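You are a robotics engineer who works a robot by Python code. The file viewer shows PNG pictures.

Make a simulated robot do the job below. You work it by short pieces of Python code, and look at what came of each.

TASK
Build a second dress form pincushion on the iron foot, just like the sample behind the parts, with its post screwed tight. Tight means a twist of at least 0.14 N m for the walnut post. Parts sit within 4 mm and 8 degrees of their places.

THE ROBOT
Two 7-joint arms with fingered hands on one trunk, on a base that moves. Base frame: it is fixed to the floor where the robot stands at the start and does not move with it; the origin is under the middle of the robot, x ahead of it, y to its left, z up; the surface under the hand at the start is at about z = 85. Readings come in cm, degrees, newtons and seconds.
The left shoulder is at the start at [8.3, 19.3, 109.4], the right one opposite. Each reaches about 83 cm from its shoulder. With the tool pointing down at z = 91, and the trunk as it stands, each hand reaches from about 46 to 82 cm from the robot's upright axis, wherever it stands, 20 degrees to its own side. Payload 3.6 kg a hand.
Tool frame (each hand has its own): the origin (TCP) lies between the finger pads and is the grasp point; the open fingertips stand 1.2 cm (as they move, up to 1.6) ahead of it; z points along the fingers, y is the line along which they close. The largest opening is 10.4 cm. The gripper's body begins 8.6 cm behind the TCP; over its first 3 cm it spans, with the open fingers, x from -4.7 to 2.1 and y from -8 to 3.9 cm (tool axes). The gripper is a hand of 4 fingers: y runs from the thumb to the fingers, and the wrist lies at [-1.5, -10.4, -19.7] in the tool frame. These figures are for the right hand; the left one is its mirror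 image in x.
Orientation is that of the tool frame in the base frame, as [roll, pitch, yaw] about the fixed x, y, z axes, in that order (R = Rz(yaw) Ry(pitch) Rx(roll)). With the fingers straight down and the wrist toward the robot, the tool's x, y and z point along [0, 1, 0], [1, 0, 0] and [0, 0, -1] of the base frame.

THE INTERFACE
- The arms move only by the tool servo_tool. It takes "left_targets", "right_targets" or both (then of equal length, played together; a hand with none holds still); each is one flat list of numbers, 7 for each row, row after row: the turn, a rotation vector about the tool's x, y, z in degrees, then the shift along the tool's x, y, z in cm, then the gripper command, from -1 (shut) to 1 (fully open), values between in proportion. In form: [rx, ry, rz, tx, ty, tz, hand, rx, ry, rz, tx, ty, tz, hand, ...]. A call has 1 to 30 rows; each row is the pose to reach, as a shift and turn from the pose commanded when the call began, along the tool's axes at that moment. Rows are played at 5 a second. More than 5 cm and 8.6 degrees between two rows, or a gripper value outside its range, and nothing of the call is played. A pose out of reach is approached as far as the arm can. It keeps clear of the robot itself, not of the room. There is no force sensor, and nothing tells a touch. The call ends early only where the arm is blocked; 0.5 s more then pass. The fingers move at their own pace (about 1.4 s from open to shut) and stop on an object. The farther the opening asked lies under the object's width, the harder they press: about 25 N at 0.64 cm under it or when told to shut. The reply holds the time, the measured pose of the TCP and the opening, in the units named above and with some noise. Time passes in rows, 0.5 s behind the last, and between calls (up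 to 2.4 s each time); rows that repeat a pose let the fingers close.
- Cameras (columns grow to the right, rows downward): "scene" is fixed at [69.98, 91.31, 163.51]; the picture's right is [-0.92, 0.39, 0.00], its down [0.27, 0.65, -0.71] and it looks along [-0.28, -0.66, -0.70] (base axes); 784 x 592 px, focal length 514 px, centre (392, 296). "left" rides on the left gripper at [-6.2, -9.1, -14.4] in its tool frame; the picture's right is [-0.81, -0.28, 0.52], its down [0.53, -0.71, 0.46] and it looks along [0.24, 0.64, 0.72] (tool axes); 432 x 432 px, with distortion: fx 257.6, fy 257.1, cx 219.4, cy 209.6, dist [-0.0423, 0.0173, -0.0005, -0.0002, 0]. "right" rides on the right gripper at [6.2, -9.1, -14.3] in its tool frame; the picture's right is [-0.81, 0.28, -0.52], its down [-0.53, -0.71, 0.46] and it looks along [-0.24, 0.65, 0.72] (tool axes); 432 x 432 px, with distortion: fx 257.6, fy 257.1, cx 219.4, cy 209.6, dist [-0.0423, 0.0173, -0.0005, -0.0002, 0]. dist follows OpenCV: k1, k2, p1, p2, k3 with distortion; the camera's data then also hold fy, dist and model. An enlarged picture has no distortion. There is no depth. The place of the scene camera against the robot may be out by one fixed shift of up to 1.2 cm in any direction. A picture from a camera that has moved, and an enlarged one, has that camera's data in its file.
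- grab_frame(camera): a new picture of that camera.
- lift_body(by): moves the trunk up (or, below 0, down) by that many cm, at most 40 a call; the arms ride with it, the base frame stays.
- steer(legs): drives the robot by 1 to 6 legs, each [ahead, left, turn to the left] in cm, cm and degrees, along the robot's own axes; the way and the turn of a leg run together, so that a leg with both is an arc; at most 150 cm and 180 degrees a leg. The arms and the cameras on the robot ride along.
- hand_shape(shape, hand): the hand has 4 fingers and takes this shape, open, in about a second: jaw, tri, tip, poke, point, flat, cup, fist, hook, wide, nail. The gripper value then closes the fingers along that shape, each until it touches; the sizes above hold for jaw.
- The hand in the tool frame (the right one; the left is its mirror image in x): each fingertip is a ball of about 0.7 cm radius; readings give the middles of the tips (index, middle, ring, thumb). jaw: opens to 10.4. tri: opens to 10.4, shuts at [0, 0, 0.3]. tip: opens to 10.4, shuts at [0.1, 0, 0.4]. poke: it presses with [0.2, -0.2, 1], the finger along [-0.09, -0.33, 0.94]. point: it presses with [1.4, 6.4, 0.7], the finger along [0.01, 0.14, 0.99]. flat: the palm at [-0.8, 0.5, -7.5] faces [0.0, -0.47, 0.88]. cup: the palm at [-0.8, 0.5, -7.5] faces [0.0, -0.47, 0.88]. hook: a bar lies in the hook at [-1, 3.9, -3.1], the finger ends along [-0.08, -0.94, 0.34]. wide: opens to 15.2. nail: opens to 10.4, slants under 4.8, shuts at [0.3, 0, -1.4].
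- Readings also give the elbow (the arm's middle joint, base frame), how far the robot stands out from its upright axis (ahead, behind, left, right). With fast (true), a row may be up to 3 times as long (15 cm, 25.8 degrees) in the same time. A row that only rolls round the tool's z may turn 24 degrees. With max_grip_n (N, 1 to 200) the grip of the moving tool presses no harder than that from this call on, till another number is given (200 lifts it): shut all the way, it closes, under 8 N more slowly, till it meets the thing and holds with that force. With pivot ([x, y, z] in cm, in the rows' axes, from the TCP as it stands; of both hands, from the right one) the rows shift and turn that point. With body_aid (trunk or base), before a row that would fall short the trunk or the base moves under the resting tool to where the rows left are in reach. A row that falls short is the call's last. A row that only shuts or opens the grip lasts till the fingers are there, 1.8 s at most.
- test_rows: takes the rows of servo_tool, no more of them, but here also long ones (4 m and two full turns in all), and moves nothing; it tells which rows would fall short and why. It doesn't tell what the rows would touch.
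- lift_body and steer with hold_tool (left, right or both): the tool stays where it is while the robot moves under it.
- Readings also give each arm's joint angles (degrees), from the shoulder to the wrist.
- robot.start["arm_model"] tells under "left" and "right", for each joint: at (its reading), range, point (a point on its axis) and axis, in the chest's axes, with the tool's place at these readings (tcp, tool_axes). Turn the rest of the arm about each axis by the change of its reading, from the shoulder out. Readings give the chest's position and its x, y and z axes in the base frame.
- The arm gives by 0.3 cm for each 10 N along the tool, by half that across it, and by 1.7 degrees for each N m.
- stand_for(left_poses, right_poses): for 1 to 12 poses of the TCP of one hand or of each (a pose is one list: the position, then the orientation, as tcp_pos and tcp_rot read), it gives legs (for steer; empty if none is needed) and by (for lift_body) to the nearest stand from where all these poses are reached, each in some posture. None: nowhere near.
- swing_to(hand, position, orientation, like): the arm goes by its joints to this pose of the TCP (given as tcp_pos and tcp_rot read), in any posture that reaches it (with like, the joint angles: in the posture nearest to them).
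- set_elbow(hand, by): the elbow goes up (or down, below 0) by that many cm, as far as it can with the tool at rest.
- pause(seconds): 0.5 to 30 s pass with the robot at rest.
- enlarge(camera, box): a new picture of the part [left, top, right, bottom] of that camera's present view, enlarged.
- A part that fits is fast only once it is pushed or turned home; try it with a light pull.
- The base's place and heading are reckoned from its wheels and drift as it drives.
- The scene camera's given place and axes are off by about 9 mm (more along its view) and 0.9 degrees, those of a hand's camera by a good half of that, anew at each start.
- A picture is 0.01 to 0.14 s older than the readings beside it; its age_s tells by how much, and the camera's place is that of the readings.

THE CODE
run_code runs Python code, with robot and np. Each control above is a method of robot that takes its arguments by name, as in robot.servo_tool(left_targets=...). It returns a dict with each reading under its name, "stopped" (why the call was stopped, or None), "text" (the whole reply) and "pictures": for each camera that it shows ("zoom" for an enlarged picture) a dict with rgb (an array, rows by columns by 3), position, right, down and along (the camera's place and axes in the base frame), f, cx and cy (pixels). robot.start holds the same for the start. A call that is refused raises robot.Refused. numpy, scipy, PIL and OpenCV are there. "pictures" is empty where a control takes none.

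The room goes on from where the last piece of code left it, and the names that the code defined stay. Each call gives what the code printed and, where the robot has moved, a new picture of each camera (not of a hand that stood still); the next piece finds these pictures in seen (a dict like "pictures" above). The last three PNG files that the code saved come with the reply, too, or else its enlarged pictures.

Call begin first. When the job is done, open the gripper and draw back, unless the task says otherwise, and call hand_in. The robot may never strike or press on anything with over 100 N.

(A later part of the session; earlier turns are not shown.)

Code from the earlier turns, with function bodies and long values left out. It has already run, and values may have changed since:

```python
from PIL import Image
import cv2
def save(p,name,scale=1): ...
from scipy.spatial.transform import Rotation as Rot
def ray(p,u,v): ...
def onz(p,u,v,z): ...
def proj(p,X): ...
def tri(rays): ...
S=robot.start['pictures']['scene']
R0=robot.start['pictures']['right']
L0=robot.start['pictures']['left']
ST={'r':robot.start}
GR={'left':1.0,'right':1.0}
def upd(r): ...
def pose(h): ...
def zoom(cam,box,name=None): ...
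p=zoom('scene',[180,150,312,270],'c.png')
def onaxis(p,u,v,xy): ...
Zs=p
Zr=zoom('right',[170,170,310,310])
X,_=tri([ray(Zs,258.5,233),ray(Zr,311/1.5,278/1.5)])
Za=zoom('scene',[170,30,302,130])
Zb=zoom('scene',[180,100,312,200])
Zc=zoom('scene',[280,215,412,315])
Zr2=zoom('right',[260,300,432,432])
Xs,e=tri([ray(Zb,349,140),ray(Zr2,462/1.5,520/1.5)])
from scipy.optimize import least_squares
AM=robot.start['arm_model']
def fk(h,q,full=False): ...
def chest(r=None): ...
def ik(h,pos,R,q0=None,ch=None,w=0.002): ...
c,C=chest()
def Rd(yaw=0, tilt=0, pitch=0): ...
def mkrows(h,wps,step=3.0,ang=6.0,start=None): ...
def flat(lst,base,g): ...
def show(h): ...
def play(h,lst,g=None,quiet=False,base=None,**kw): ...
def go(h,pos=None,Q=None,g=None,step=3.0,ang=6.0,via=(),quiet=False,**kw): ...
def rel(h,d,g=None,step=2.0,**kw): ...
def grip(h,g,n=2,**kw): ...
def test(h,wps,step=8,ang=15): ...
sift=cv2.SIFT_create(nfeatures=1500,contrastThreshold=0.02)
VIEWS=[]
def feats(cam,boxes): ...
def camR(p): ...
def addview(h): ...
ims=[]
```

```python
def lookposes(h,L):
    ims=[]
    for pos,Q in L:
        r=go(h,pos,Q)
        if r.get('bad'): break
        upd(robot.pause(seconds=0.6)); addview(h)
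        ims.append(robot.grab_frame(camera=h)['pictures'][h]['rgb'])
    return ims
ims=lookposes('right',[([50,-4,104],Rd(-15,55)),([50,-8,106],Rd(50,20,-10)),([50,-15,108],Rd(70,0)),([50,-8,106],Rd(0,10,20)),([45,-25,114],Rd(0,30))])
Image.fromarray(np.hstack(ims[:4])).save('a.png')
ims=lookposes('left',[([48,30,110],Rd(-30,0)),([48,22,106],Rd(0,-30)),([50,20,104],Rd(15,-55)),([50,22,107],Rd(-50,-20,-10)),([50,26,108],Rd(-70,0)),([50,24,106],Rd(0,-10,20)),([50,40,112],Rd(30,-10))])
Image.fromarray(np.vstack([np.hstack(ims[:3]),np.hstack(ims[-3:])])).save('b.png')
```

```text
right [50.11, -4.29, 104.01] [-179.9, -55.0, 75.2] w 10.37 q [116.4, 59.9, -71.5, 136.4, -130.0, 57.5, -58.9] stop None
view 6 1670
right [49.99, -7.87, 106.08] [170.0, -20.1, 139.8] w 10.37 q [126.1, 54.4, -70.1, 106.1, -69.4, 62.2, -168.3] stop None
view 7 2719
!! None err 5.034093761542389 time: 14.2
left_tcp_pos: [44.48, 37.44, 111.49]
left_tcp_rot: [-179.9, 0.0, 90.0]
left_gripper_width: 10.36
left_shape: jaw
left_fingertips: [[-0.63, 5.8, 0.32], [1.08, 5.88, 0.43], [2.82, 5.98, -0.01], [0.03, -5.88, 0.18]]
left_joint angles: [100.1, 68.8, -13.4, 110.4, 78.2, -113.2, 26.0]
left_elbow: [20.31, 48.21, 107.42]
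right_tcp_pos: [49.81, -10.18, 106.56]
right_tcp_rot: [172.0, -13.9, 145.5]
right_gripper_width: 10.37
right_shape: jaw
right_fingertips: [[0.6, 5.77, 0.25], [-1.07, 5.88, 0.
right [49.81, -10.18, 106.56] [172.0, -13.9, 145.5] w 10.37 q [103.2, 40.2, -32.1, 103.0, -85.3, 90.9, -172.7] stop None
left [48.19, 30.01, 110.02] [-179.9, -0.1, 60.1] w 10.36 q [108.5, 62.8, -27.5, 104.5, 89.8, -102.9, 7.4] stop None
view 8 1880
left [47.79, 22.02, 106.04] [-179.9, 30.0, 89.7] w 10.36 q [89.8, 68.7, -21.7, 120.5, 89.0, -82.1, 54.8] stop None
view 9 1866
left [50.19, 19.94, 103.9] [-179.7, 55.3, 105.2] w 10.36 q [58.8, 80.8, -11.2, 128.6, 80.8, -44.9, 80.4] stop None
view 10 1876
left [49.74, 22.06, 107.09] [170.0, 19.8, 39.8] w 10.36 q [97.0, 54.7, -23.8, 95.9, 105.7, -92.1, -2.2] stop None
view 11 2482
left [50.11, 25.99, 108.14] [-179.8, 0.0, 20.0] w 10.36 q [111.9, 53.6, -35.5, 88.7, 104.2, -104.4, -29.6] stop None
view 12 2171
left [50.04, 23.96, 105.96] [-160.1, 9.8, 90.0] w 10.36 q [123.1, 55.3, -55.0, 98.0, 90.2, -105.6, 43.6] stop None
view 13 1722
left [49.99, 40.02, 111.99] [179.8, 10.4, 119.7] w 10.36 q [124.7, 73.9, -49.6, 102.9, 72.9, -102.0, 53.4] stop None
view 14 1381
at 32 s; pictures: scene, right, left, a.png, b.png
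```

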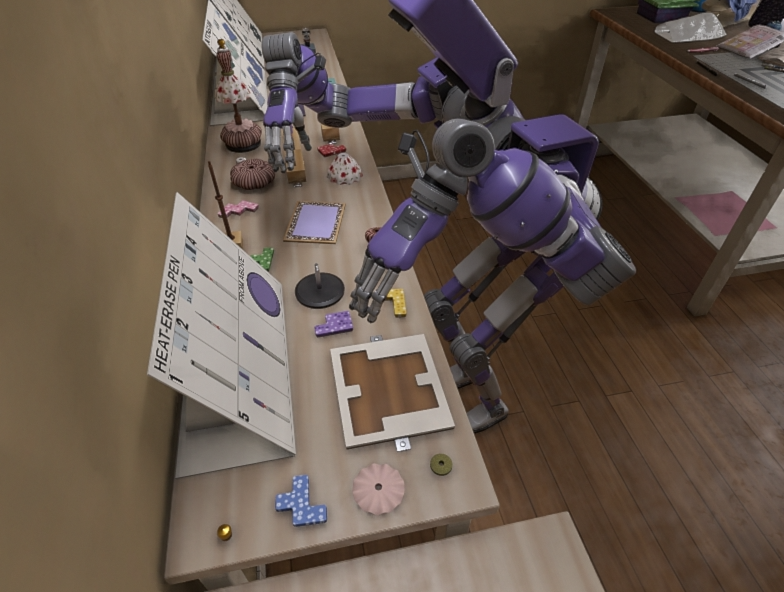

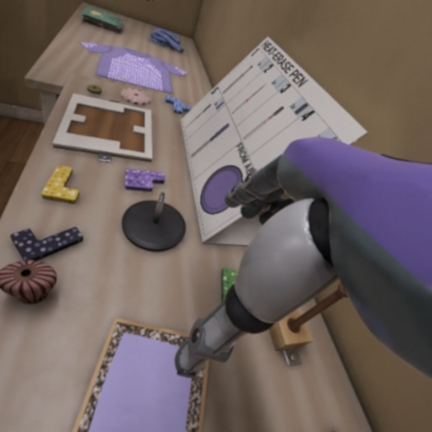

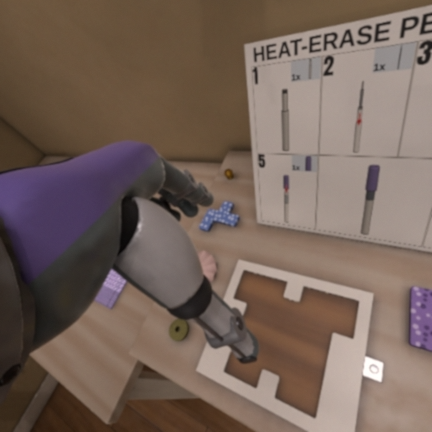

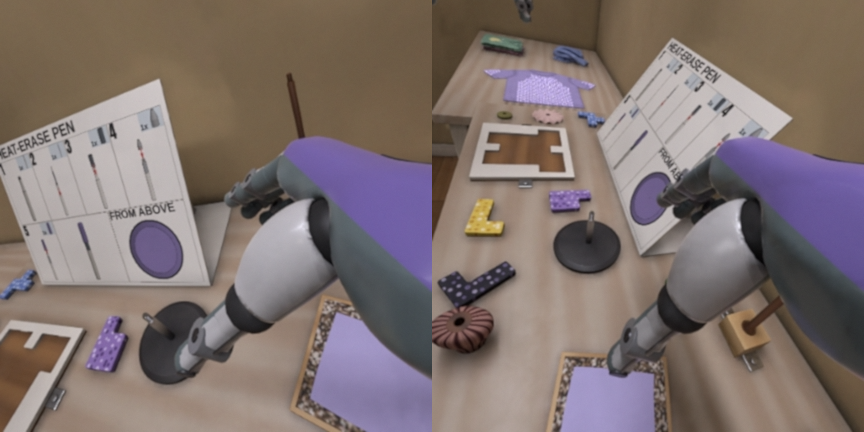

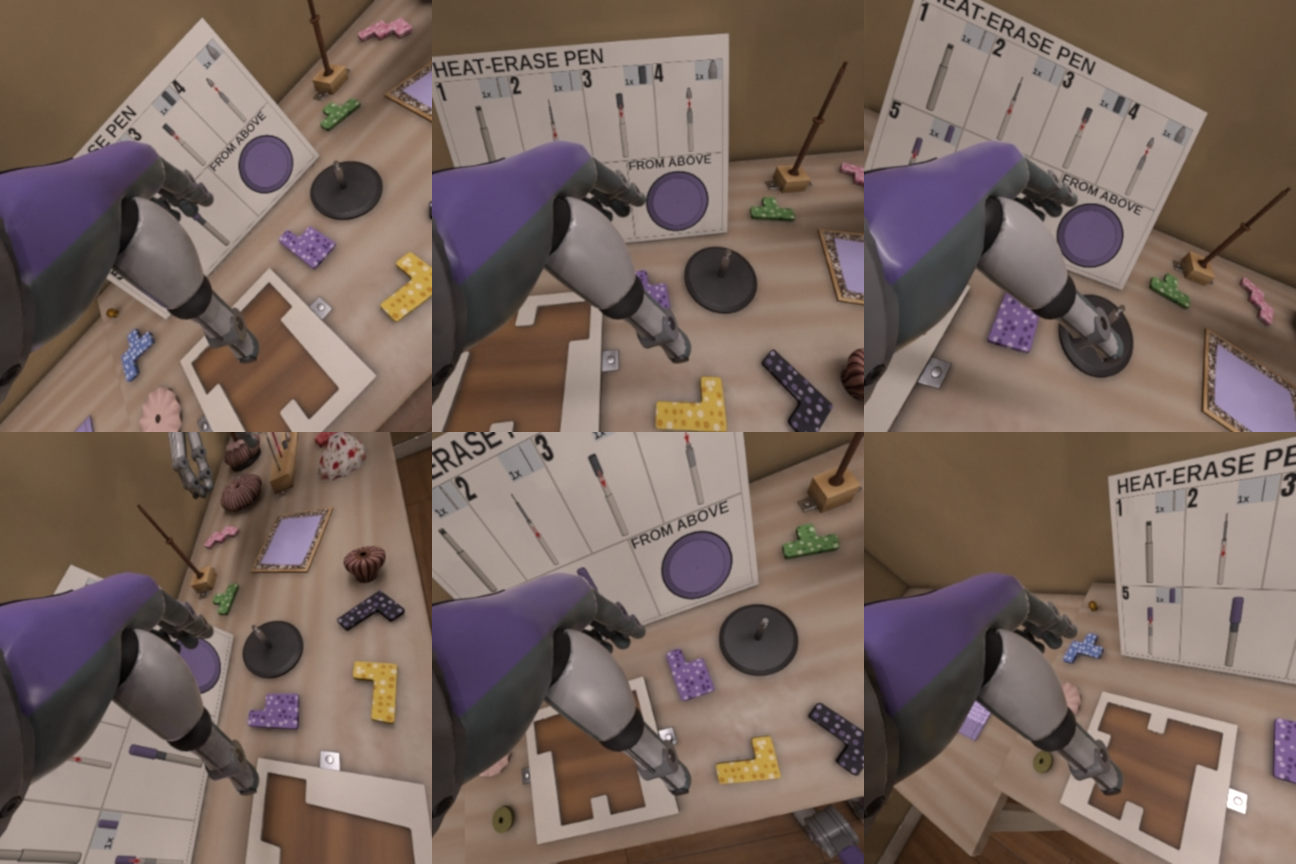

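```python
r=go('right',[50,-10,107],Rd(35,5)); 
ims=lookposes('right',[([50,-6,106],Rd(10,10,15)),([45,-22,114],Rd(10,30))])
bx=[[a,b,a+132,b+100] for a in (150,282) for b in (150,250,350,450)]
x,d,P=feats('scene',bx)
VIEWS.append(dict(cam='scene',x=x,d=d,pos=np.array(P['position']),R=camR(P),tool=None))
bf=cv2.BFMatcher()
def dirs(v,x,R=None): 
    D=(R or v['R']).apply(np.c_[x,np.ones(len(x))]); return D/np.linalg.norm(D,axis=1)[:,None]
def pair_tri(o1,D1,o2,D2):
    b=o2-o1; n=np.cross(D1,D2); nn=np.linalg.norm(n,axis=1)+1e-9
    t1=np.einsum('ij,ij->i',np.cross(b,D2),n)/nn**2; t2=np.einsum('ij,ij->i',np.cross(b,D1),n)/nn**2
    return (n@b)/nn,t1,t2
M=[]
for i in range(len(VIEWS)):
    for j in range(i+1,len(VIEWS)):
        a,b=VIEWS[i],VIEWS[j]
        m=bf.knnMatch(a['d'],b['d'],k=2); m=[x[0] for x in m if x[0].distance<0.72*x[1].distance]
        if not m: continue
        ia=np.array([x.queryIdx for x in m]);ib=np.array([x.trainIdx for x in m])
        D1=dirs(a,a['x'][ia]);D2=dirs(b,b['x'][ib]); e,t1,t2=pair_tri(a['pos'],D1,b['pos'],D2)
        X=a['pos']+D1*t1[:,None]
        ok=(abs(e)<2.0)&(t1>22)&(t2>22)&(t1<170)&(t2<170)&(X[:,2]>82)&(X[:,2]<114)&(X[:,0]>20)&(X[:,0]<95)&(np.einsum('ij,ij->i',D1,D2)<np.cos(np.radians(5)))
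        if ok.sum()>=5: M.append((i,j,ia[ok],ib[ok]))
print([(i,j,len(a)) for i,j,a,b in M])
CI={'right':0,'left':1,'scene':2}
def campose(v,k,z):
    c=z[6*CI[v['cam']]:][:6]; pv=z[18+6*k:][:6]
    R=Rot.from_rotvec(pv[3:],degrees=True)*v['R']*Rot.from_rotvec(c[3:],degrees=True)
    return v['pos']+v['R'].apply(c[:3])+pv[:3],R
def res(z,M,pri=True):
    cp=[campose(v,k,z) for k,v in enumerate(VIEWS)]; out=[]
    for i,j,ia,ib in M:
        e,t1,t2=pair_tri(cp[i][0],dirs(None,VIEWS[i]['x'][ia],cp[i][1]),cp[j][0],dirs(None,VIEWS[j]['x'][ib],cp[j][1]))
        s1=t1/(3000 if VIEWS[i]['cam']=='scene' else 780);s2=t2/(3000 if VIEWS[j]['cam']=='scene' else 780)
        out.append(e/np.hypot(s1,s2))
    if not pri: return out
    return np.concatenate(out+[z[:18]/0.6,3*z[18:]/np.tile([.04,.04,.04,.06,.06,.06],len(VIEWS))])
z=np.zeros(18+6*len(VIEWS))
s=least_squares(res,z,args=(M,),loss='soft_l1',f_scale=2,max_nfev=25);z=s.x
rr=res(z,M,False); M2=[(i,j,ia[abs(e)<2],ib[abs(e)<2]) for (i,j,ia,ib),e in zip(M,rr)]
s=least_squares(res,z,args=(M2,),max_nfev=15);z=s.x
print(z[:18].reshape(3,6));print(z[18:].reshape(-1,6)); e=np.concatenate(res(z,M2,False));print(len(e),sum(len(x) for x in rr),e.std())
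print(np.sqrt(np.diag(np.linalg.inv(s.jac.T@s.jac)))[:18].reshape(3,6))
```

```text
right [49.94, -9.94, 106.86] [179.9, -4.8, 124.4] w 10.37 q [111.8, 39.3, -40.9, 111.3, -100.2, 98.4, -149.7] stop None
right [49.91, -6.07, 106.04] [-164.7, -9.7, 100.0] w 10.37 q [126.3, 33.7, -60.3, 101.8, -94.5, 100.9, -121.8] stop None
view 15 2042
right [44.97, -22.05, 113.82] [179.7, -30.1, 100.3] w 10.37 q [115.5, 71.3, -38.6, 112.4, -74.5, 85.0, -134.0] stop None
view 16 2499
[(0, 1, 92), (0, 2, 532), (0, 3, 47), (0, 4, 336), (0, 5, 227), (0, 6, 140), (0, 7, 213), (0, 8, 247), (0, 9, 212), (0, 10, 193), (0, 11, 170), (0, 12, 127), (0, 13, 30), (0, 14, 432), (0, 15, 311), (0, 16, 131), (1, 2, 72), (1, 3, 17), (1, 4, 87), (1, 5, 81), (1, 6, 21), (1, 8, 186), (1, 9, 170), (1, 11, 38), (1, 12, 206), (1, 13, 317), (1, 14, 15), (1, 15, 13), (1, 16, 47), (2, 3, 372), (2, 4, 457), (2, 5, 349), (2, 6, 332), (2, 7, 215), (2, 8, 230), (2, 9, 162), (2, 10, 99), (2, 11, 109), (2, 12, 133), (2, 13, 27), (2, 14, 438), (2, 15, 514), (2, 16, 63), (3, 4, 215), (3, 5, 126), (3, 6, 119), (3, 7, 40), (3, 8, 58), (3, 9, 29), (3, 10, 66), (3, 11, 95), (3, 12, 25), (3, 14, 270), (3, 15, 278), (3, 16, 89), (4, 5, 461), (4, 6, 342), (4, 7, 205), (4, 8, 274), (4, 9, 178), (4, 10, 82), (4, 11, 82), (4, 12, 166), (4, 13, 30), (4, 14, 376), (4, 15, 477), (4, 16, 59), (5, 6, 243), (5, 7, 147), (5, 8, 184), (5, 9, 146), (5, 10, 67), (5, 11, 60), (5, 12, 114), (5, 13, 13), (5, 14, 237), (5, 15, 246), (5, 16, 52), (6, 7, 52), (6, 8, 89), (6, 9, 36), (6, 10, 30), (6, 11, 27), (6, 12, 56), (6, 13, 12), (6, 14, 166), (6, 15, 191), (6, 16, 43), (7, 8, 188), (7, 9, 185), (7, 10, 48), (7, 11, 211), (7, 12, 213), (7, 13, 92), (7, 14, 80), (7, 15, 37), (7, 16, 21), (8, 9, 391), (8, 10, 234), (8, 11, 265), (8, 12, 286),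 (8, 13, 59), (8, 14, 108), (8, 15, 74), (8, 16, 28), (9, 10, 35), (9, 11, 125), (9, 12, 213), (9, 13, 96), (9, 14, 81), (9, 15, 39), (9, 16, 20), (10, 12, 50), (10, 13, 12), (10, 14, 78), (10, 15, 75), (10, 16, 144), (11, 12, 89), (11, 13, 30), (11, 14, 82), (11, 15, 75), (11, 16, 126), (12, 13, 40), (12, 14, 67), (12, 15, 67), (12, 16, 38), (13, 15, 8), (13, 16, 56), (14, 15, 305), (14, 16, 45), (15, 16, 97)]
[[ 0.03 -0.22  0.6   0.11 -0.11  0.26]
 [ 0.11 -0.08 -0.49  0.12 -0.03 -0.5 ]
 [ 0.03  0.18 -0.2   0.16 -0.16 -0.07]]
[[-0.03 -0.01  0.01 -0.01  0.02 -0.02]
 [-0.06 -0.    0.03 -0.    0.01 -0.01]
 [ 0.03 -0.02  0.03 -0.01 -0.07 -0.01]
 [-0.05 -0.01 -0.01 -0.01  0.08 -0.  ]
 [ 0.05 -0.    0.    0.05 -0.07 -0.03]
 [ 0.01  0.01  0.02  0.04 -0.01 -0.01]
 [-0.06  0.01  0.06  0.05  0.05 -0.01]
 [ 0.01  0.01 -0.03  0.07 -0.   -0.03]
 [ 0.09 -0.02 -0.02 -0.01 -0.06 -0.04]
 [-0.    0.04  0.    0.01  0.    0.07]
 [-0.04  0.02  0.02  0.01  0.02 -0.02]
 [ 0.02  0.01 -0.04 -0.    0.01  0.09]
 [ 0.04  0.02  0.04 -0.   -0.04  0.04]
 [-0.01 -0.05 -0.04 -0.05  0.05 -0.06]
 [ 0.    0.   -0.08 -0.06  0.02  0.03]
 [-0.01  0.    0.01  0.    0.    0.03]
 [ 0.    0.    0.   -0.    0.    0.  ]]
18057 19176 0.31843072083499796
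[[0.02 0.01 0.02 0.02 0.02 0.02]
 [0.01 0.01 0.02 0.02 0.02 0.02]
 [0.07 0.05 0.06 0.03 0.04 0.04]]
at 38 s; pictures: scene, right, 215_zoom.png, 216_zoom.png, 217_zoom.png
```

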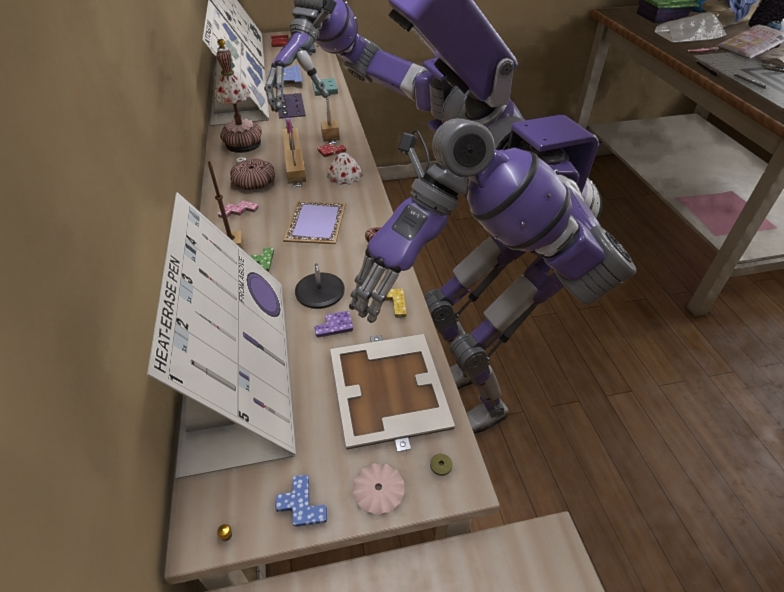

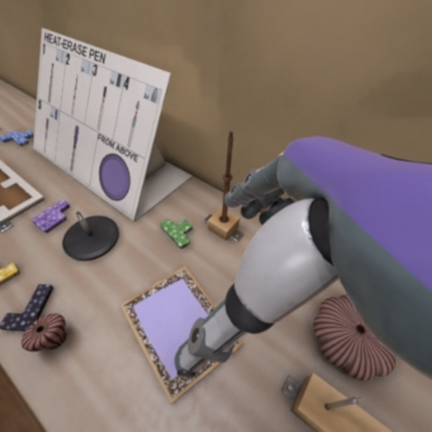

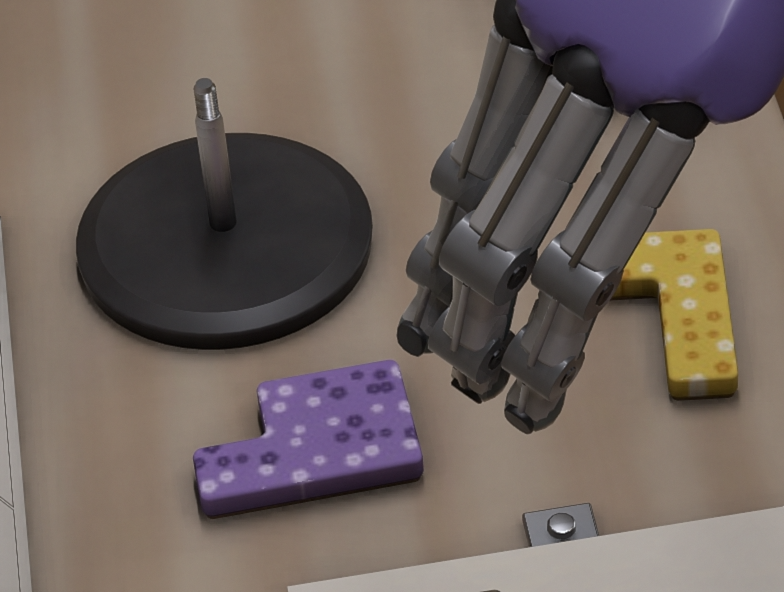

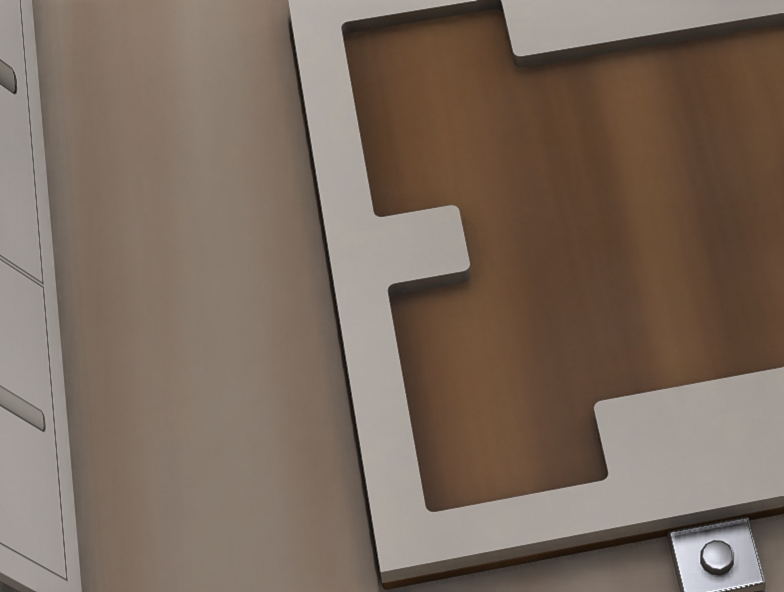

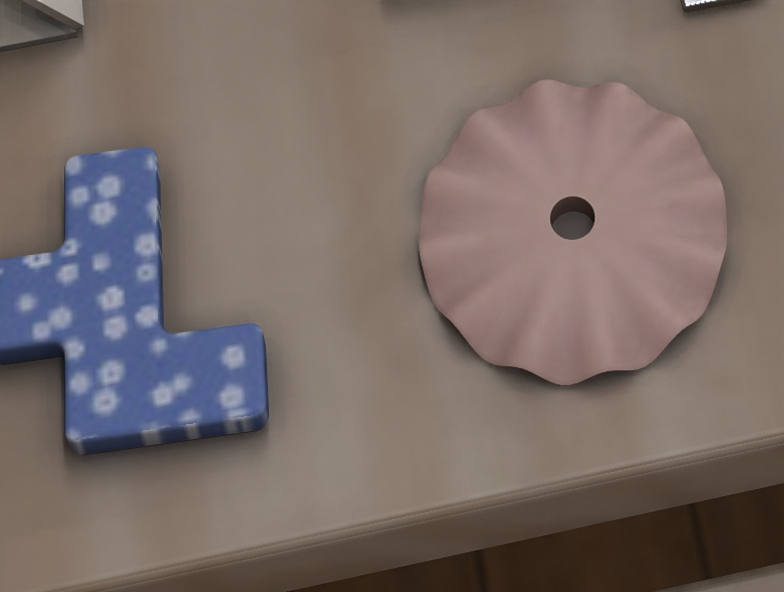

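```python
CAL=z[:18].reshape(3,6).copy(); ZB=z.copy()
# landmark map in the start frame
cp=[campose(v,k,ZB) for k,v in enumerate(VIEWS)]
LMX=[];LMD=[]
for i,j,ia,ib in M2:
    D1=dirs(None,VIEWS[i]['x'][ia],cp[i][1]);D2=dirs(None,VIEWS[j]['x'][ib],cp[j][1])
    e,t1,t2=pair_tri(cp[i][0],D1,cp[j][0],D2); X=(cp[i][0]+D1*t1[:,None]+cp[j][0]+D2*t2[:,None])/2
    ok=(np.einsum('ij,ij->i',D1,D2)<np.cos(np.radians(14)))&(abs(e)<0.06)
    LMX+= [X[ok],X[ok]]; LMD+=[VIEWS[i]['d'][ia][ok],VIEWS[j]['d'][ib][ok]]
LMX=np.vstack(LMX);LMD=np.vstack(LMD)
_,iu=np.unique(LMD,axis=0,return_index=True);LMX=LMX[iu];LMD=LMD[iu];print(len(LMX))
DR={'R':Rot.identity(),'t':np.zeros(3)}   # reckoned = R*world+t
def W(X): return DR['R'].apply(X)+DR['t']
def cal(p,cam):
    c=CAL[CI[cam]];R=camR(p);q=dict(p); pos=np.array(p['position'])+R.apply(c[:3]); R=R*Rot.from_rotvec(c[3:],degrees=True)
    if cam=='scene': pos=W(pos);R=DR['R']*R
    m=R.as_matrix(); q.update(position=pos,right=m[:,0],down=m[:,1],along=m[:,2],cam=cam); return q
def grab(cam): return cal(robot.grab_frame(camera=cam)['pictures'][cam],cam)
def Z(cam,X,half):
    g=grab(cam); uv=proj(g,X); dist=(np.array(X)-g['position'])@g['along']
    H,Wd=g['rgb'].shape[:2]; hh=min(max(half*g['f']/dist,H/12),H/2); hw=hh*Wd/H
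    u=np.clip(uv[0],hw,Wd-hw);v=np.clip(uv[1],hh,H-hh)
    return cal(zoom(cam,[u-hw,v-hh,u+hw,v+hh]),cam)
def circ(c,r,n=48,R=None):
    a=np.linspace(0,2*np.pi,n+1); P=np.c_[r*np.cos(a),r*np.sin(a),0*a]
    return np.array(c)+(P if R is None else R.apply(P))
def draw(p,curves=(),s=1,grid=False,gam=1.0):
    im=p['rgb']
    if gam!=1: im=(255*(im/255.)**gam).astype(np.uint8)
    im=cv2.resize(im,None,fx=s,fy=s,interpolation=cv2.INTER_CUBIC) if s!=1 else im.copy()
    cols=[(0,255,0),(0,255,255),(255,255,0),(255,0,255),(255,0,0)]
    for k,c in enumerate(curves):
        c=np.array(c,float); uv=proj(p,c)*s-0.5
        if c.ndim==1: cv2.drawMarker(im,tuple(int(round(x)) for x in uv),cols[k%5],cv2.MARKER_CROSS,9,1)
        else: cv2.polylines(im,[np.round(uv*16).astype(np.int32)],False,cols[k%5],1,cv2.LINE_AA,4)
    return im
def out(name,*ims):
    H=max(i.shape[0] for i in ims); Image.fromarray(np.hstack([np.pad(i,((0,H-i.shape[0]),(0,0),(0,0))) for i in ims])).save(name)
go('right',[50,-36,112],Rd(-25,10)); upd(robot.pause(seconds=0.6))
A1=Z('right',[56.7,-40,88],9);A2=Z('scene',[56.7,-40,88],9)
out('a.png',draw(A1,s=2),draw(A2))
A3=Z('right',[58.2,-53,85.5],4);A4=Z('right',[55.4,-64,102],18)
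out('b.png',draw(A3,s=1.5),draw(A4,s=1.5))
```

```text
8260
right [50.02, -35.99, 112.2] [-179.7, -10.0, 64.8] w 10.37 q [123.0, 69.7, -46.2, 105.7, -106.1, 104.8, -125.2] stop None
at 40 s; pictures: scene, right, a.png, b.png
```

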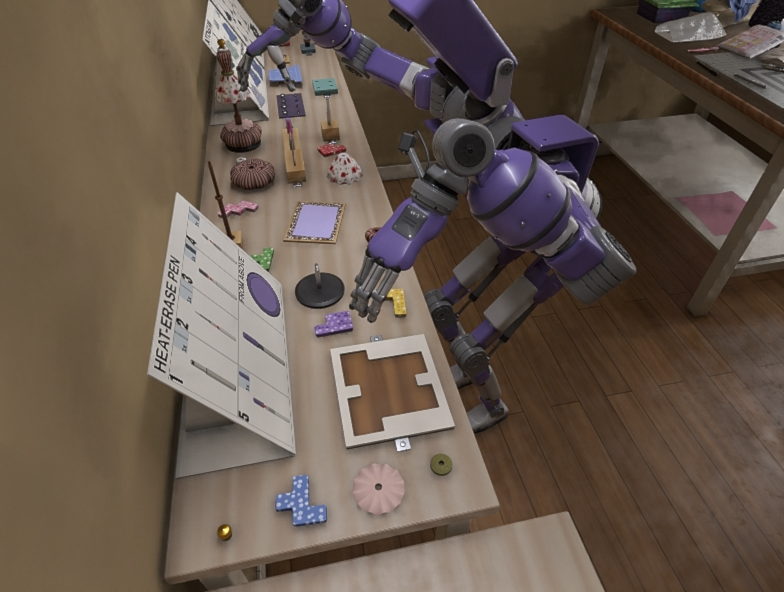

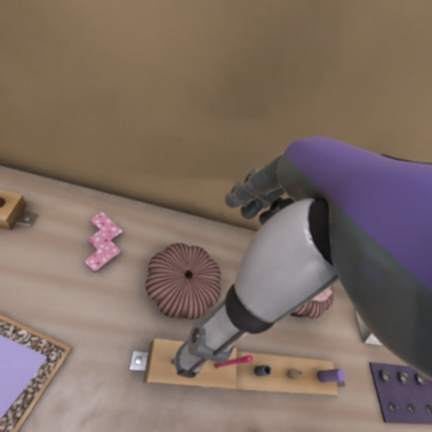

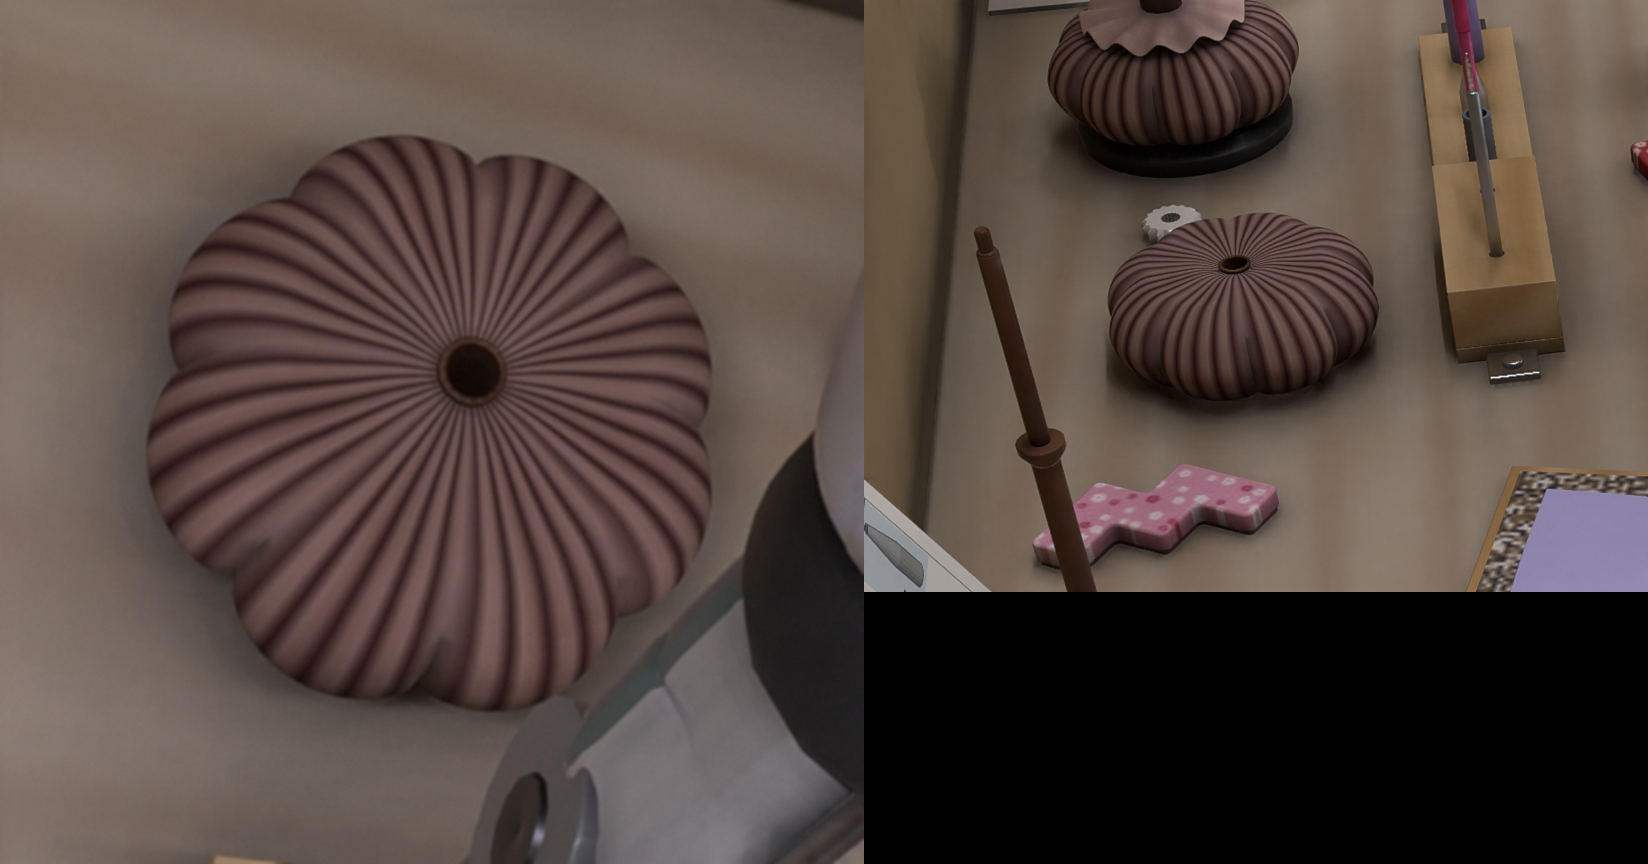

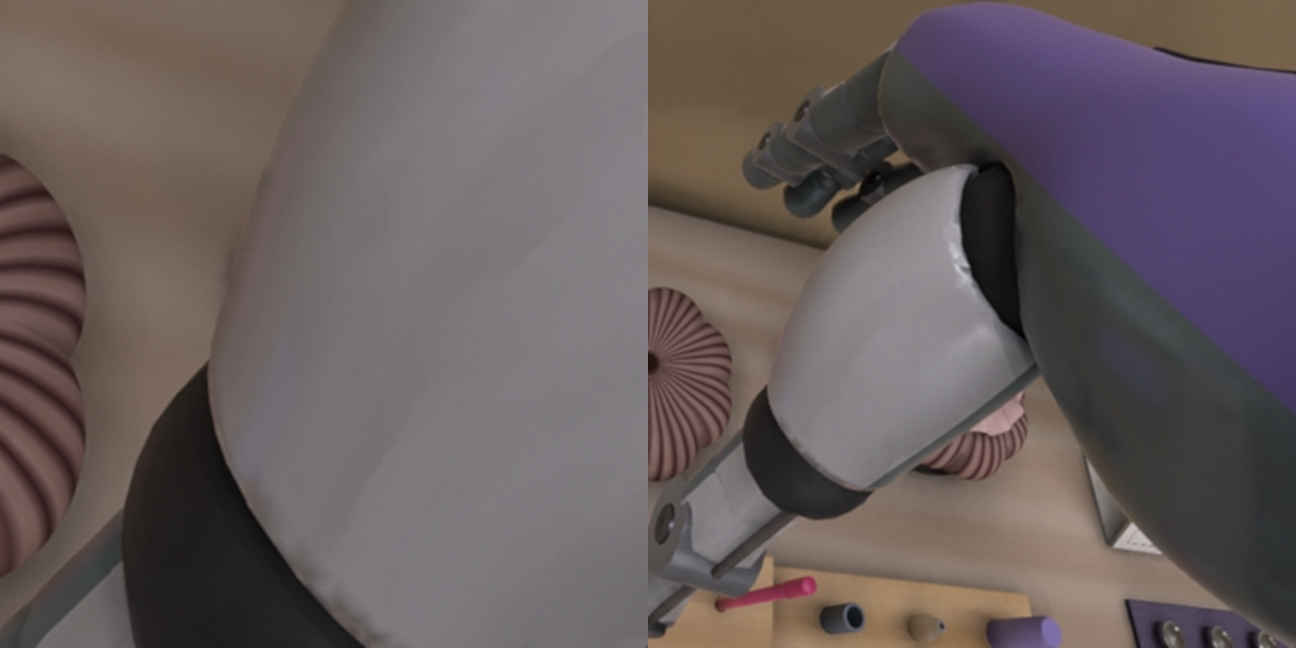

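```python
CU,e=tri([ray(A1,472/2,371/2),ray(A2,1234-864,264)]);print('cushion top',CU,e)
print([onz(A1,u/2,v/2,87.2) for u,v in [(147,445),(713,400),(400,134),(490,711)]])
for uv in [(146,830),(153,838)]: pass
G=grab('right')
print('block corners',[onz(G,*uv,88.3) for uv in [(153,339),(146,381),(237,347),(338,361)]])
test('right',[([48,-48,118],Rd(-75,20))])
r=go('right',[47,-47,119],Rd(-75,25)); upd(robot.pause(seconds=0.6))
A3=Z('right',[58.2,-53,85.5],4);A4=Z('right',[55.4,-64,102],18)
out('b.png',draw(A3,s=1.5),draw(A4,s=2))
```

```text
cushion top [ 57.34 -40.4   89.6 ] [0.0066329418062172464, 0.006632941806223063]
[array([ 56.64, -34.19,  87.2 ]), array([ 57.55, -46.85,  87.2 ]), array([ 63.96, -39.76,  87.2 ]), array([ 51.15, -41.05,  87.2 ])]
block corners [array([ 48.73, -35.21,  88.3 ]), array([ 43.98, -34.37,  88.3 ]), array([ 46.66, -47.46,  88.3 ]), array([ 42.72, -65.68,  88.3 ])]
4 every row is in reach
right fingertips at the last pose, as now bent (base frame): [[50.2, -53.4, 117.8], [48.7, -53.9, 117.1], [47.1, -54.3, 116.9], [46.6, -42.3, 117.7]]
right [46.99, -47.01, 118.73] [-179.8, -24.9, 14.9] w 10.37 q [147.1, 75.5, -66.3, 101.4, -118.8, 115.6, -90.5] stop None
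at 43 s; pictures: scene, right, b.png
```

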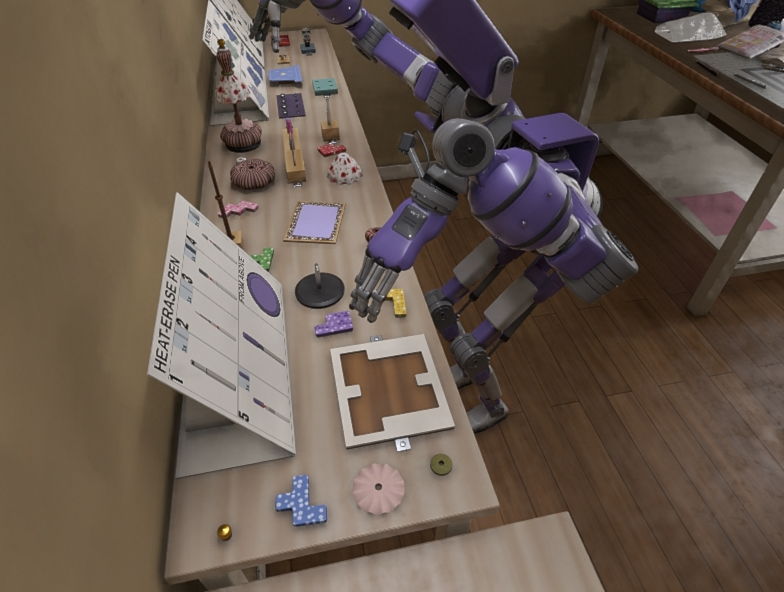

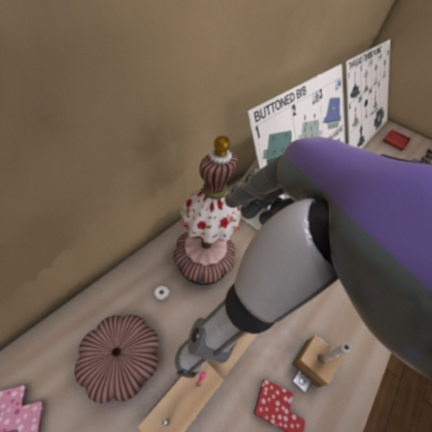

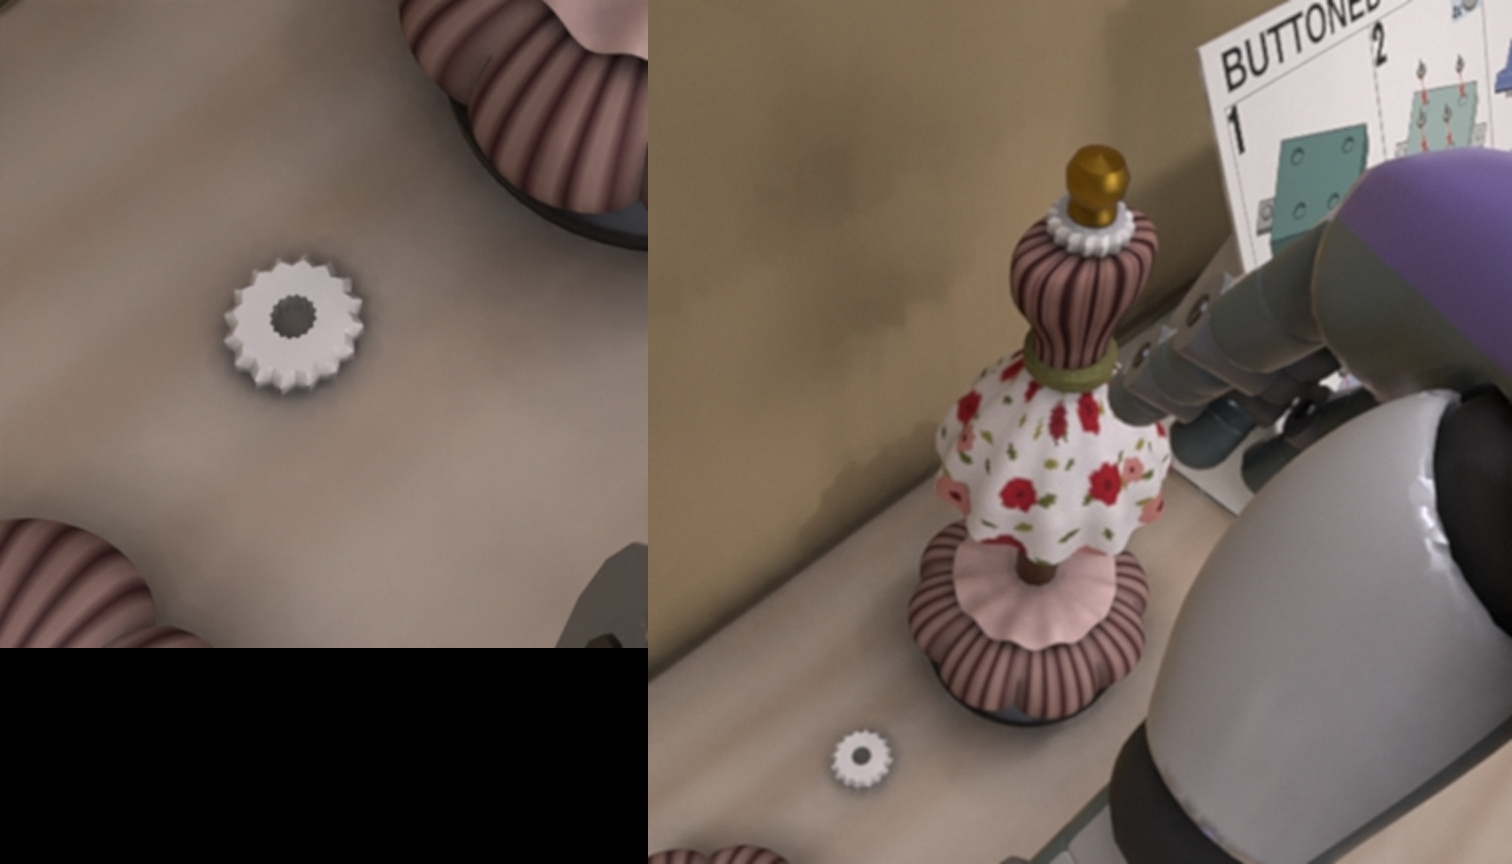

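```python
COL,e=tri([ray(A3,293/1.5,316/1.5),ray(A2,1171-864,217)]);print('collar',COL,e,[onz(A3,u/1.5,v/1.5,COL[2]) for u,v in [(225,315),(363,325),(271,316),(316,316)]])
SZ=Z('scene',[55.8,-64,108],9)
SA=Z('right',[55.8,-64,110],6)
out('a.png',draw(SA,s=2),draw(SZ))
r=go('right',[52,-38,112],Rd(-45,0))
r=upd(robot.hand_shape(shape='wide',hand='right'));print(r['right_fingertips'],r['right_gripper_width'])
for yaw in (-45,-30,20): test('right',[([57.3,-40.4,105],Rd(yaw)),([57.3,-40.4,87],Rd(yaw))])
```

```text
collar [ 58.7  -52.55  85.98] [0.022050170495150342, 0.02205017049519068] [array([ 59.91, -51.78,  85.98]), array([ 57.37, -53.22,  85.98]), array([ 59.1 , -52.3 ,  85.98]), array([ 58.32, -52.83,  85.98])]
right [52.31, -38.05, 112.15] [179.9, -0.1, 44.9] w 10.37 q [140.9, 62.8, -73.0, 98.8, -115.4, 112.4, -112.3] stop None
[[0.59, 8.22, -1.3], [-1.03, 8.05, -1.24], [-2.76, 7.93, -1.28], [0.08, -8.28, -1.46]] 15.01
5 every row is in reach
right fingertips at the last pose, as now bent (base frame): [[63.4, -45.7, 88.3], [62.1, -46.8, 88.1], [60.8, -47.9, 88.2], [51.3, -34.4, 88.3]]
5 every row is in reach
right fingertips at the last pose, as now bent (base frame): [[64.6, -43.9, 88.3], [63.6, -45.3, 88.1], [62.6, -46.7, 88.2], [50.0, -36.1, 88.3]]
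8 right hand would fall short: row 5, 6, 7, 8 (row 5: joint 7 at its end (1 is at the shoulder); short by 1.6 cm and 12.0 degrees; another posture of the arm reaches the last pose; with body_aid the robot looks for a place from which the rows are in reach)
right fingertips at the last pose, as now bent (base frame): [[64.6, -36.9, 88.3], [65.1, -38.6, 88.1], [65.5, -40.2, 88.2], [49.3, -43.1, 88.3]]
at 46 s; pictures: scene, right, a.png
```

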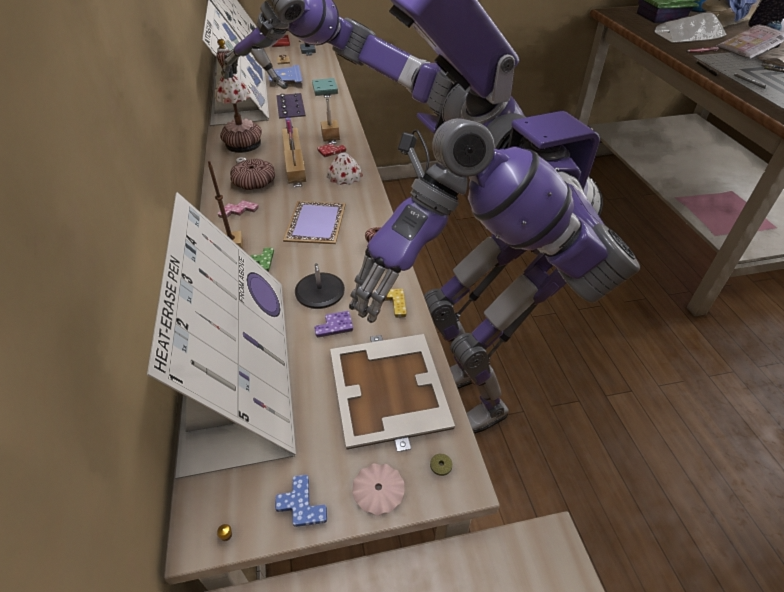

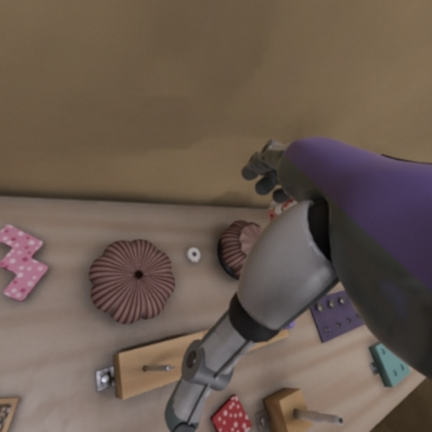

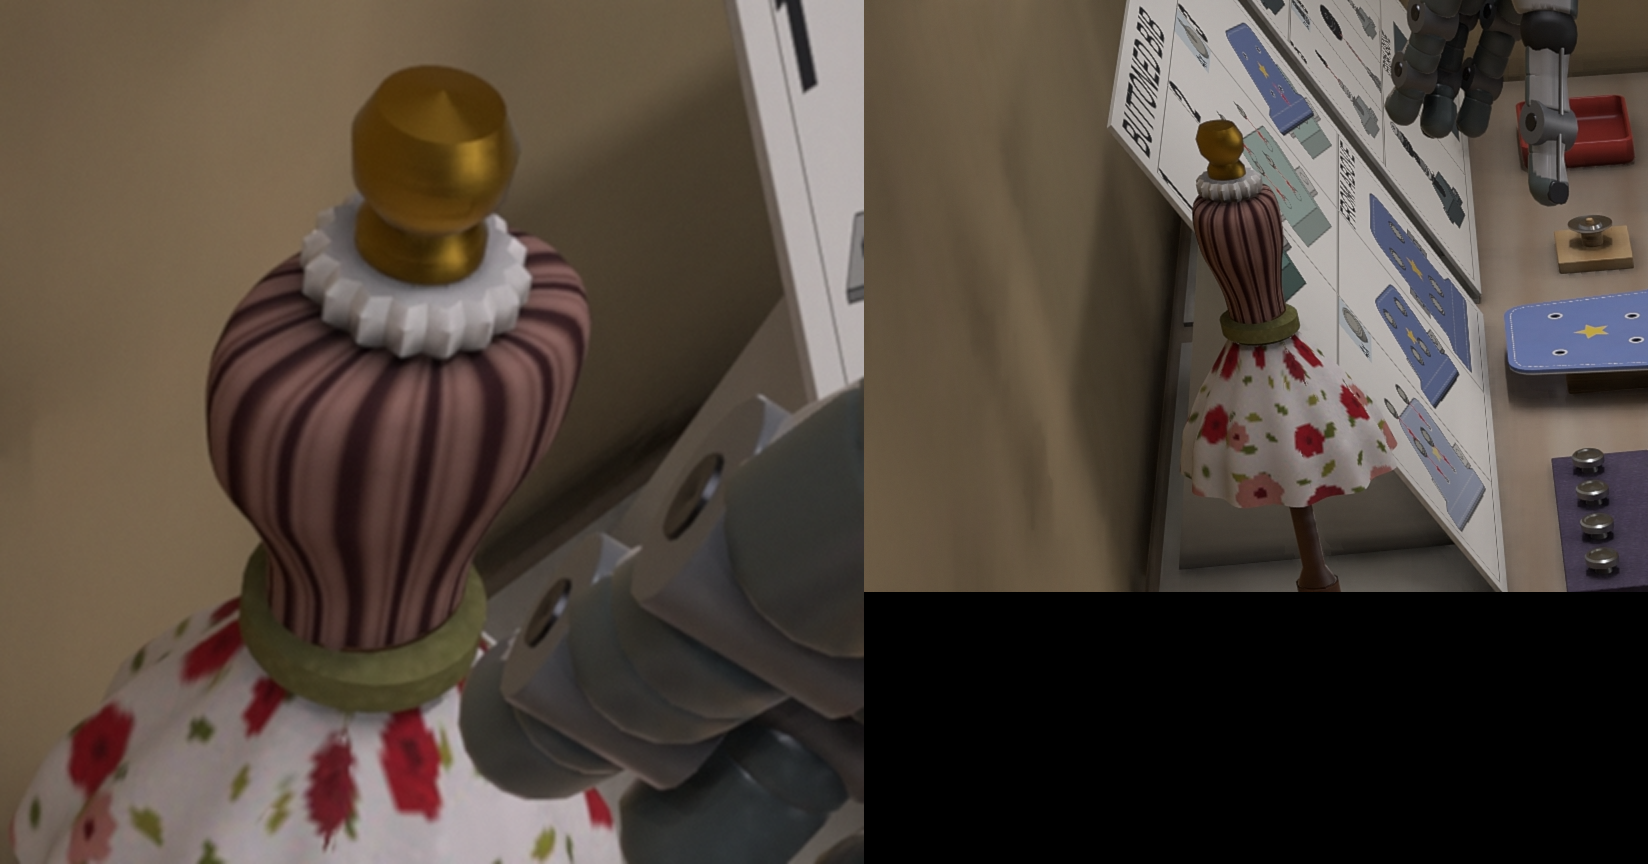

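```python
hz,ez=np.histogram(LMX[(LMX[:,2]<87),2],bins=np.arange(84.5,87,0.1));print(list(zip(ez.round(1),hz)))
SK,e=tri([ray(SA,443/2,91/2),ray(SZ,1219-864,124)]);print('sample knob top',SK,e)
Qc=Rd(-45); pc=CU+Qc.apply([0.5,0,0])
go('right',[pc[0],pc[1],103],Qc)
go('right',[pc[0],pc[1],91],Qc,step=2)
A2=Z('scene',[57.3,-40.4,90],10); out('a.png',draw(A2))
```

```text
[(np.float64(84.5), np.int64(2)), (np.float64(84.6), np.int64(2)), (np.float64(84.7), np.int64(0)), (np.float64(84.8), np.int64(2)), (np.float64(84.9), np.int64(2)), (np.float64(85.0), np.int64(1)), (np.float64(85.1), np.int64(3)), (np.float64(85.2), np.int64(2)), (np.float64(85.3), np.int64(7)), (np.float64(85.4), np.int64(11)), (np.float64(85.5), np.int64(26)), (np.float64(85.6), np.int64(107)), (np.float64(85.7), np.int64(1953)), (np.float64(85.8), np.int64(979)), (np.float64(85.9), np.int64(49)), (np.float64(86.0), np.int64(18)), (np.float64(86.1), np.int64(45)), (np.float64(86.2), np.int64(307)), (np.float64(86.3), np.int64(930)), (np.float64(86.4), np.int64(49)), (np.float64(86.5), np.int64(0)), (np.float64(86.6), np.int64(4)), (np.float64(86.7), np.int64(0)), (np.float64(86.8), np.int64(0))]
sample knob top [ 55.92 -63.   116.  ] [0.09328485428703624, 0.09328485428702592]
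right [57.52, -39.82, 102.87] [-179.9, 0.0, 45.4] w 15.19 q [129.6, 63.0, -76.8, 94.3, -121.3, 97.8, -111.6] stop None
right [57.66, -40.2, 91.11] [180.0, 0.1, 44.9] w 15.19 q [119.7, 66.5, -84.5, 98.7, -126.9, 84.6, -102.1] stop None
at 49 s; pictures: scene, right, a.png
```

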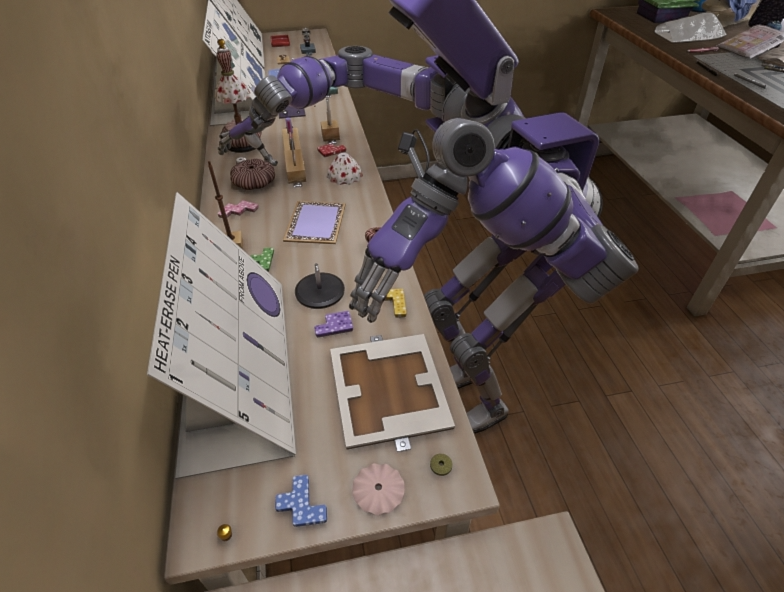

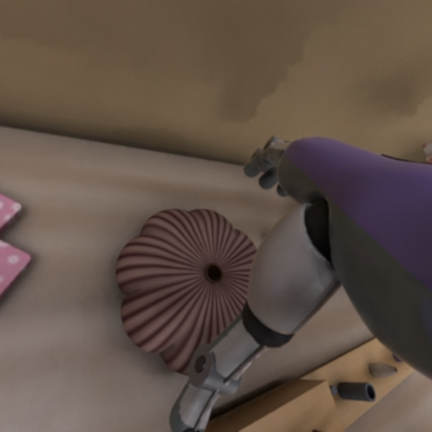

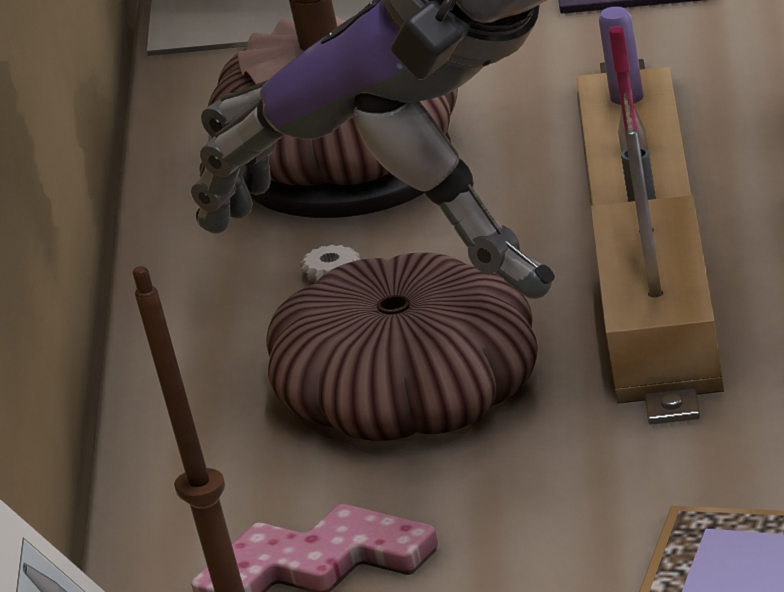

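```python
go('right',[pc[0],pc[1],86.5],Qc,step=1)
B1=Z('scene',[57.3,-40.4,90],10)
grip('right',0.3,n=3,max_grip_n=15); show('right')
B2=Z('scene',[57.3,-40.4,90],10)
out('a.png',draw(B1,[CU]),draw(B2,[CU]))
```

```text
right [57.73, -40.02, 86.43] [180.0, 0.1, 44.9] w 15.19 q [114.4, 65.9, -86.2, 98.2, -130.6, 79.8, -98.2] stop None
w 12.42 [[0.65, 6.61, -0.12], [-1.09, 6.4, 0.02], [-2.88, 6.13, -0.12], [0.01, -7.21, -0.59]] None
right [57.65, -40.01, 86.61] [179.7, 0.0, 45.1] w 12.42 q [114.5, 65.9, -86.2, 98.3, -130.7, 79.8, -98.2] stop None
at 52 s; pictures: scene, right, a.png
```

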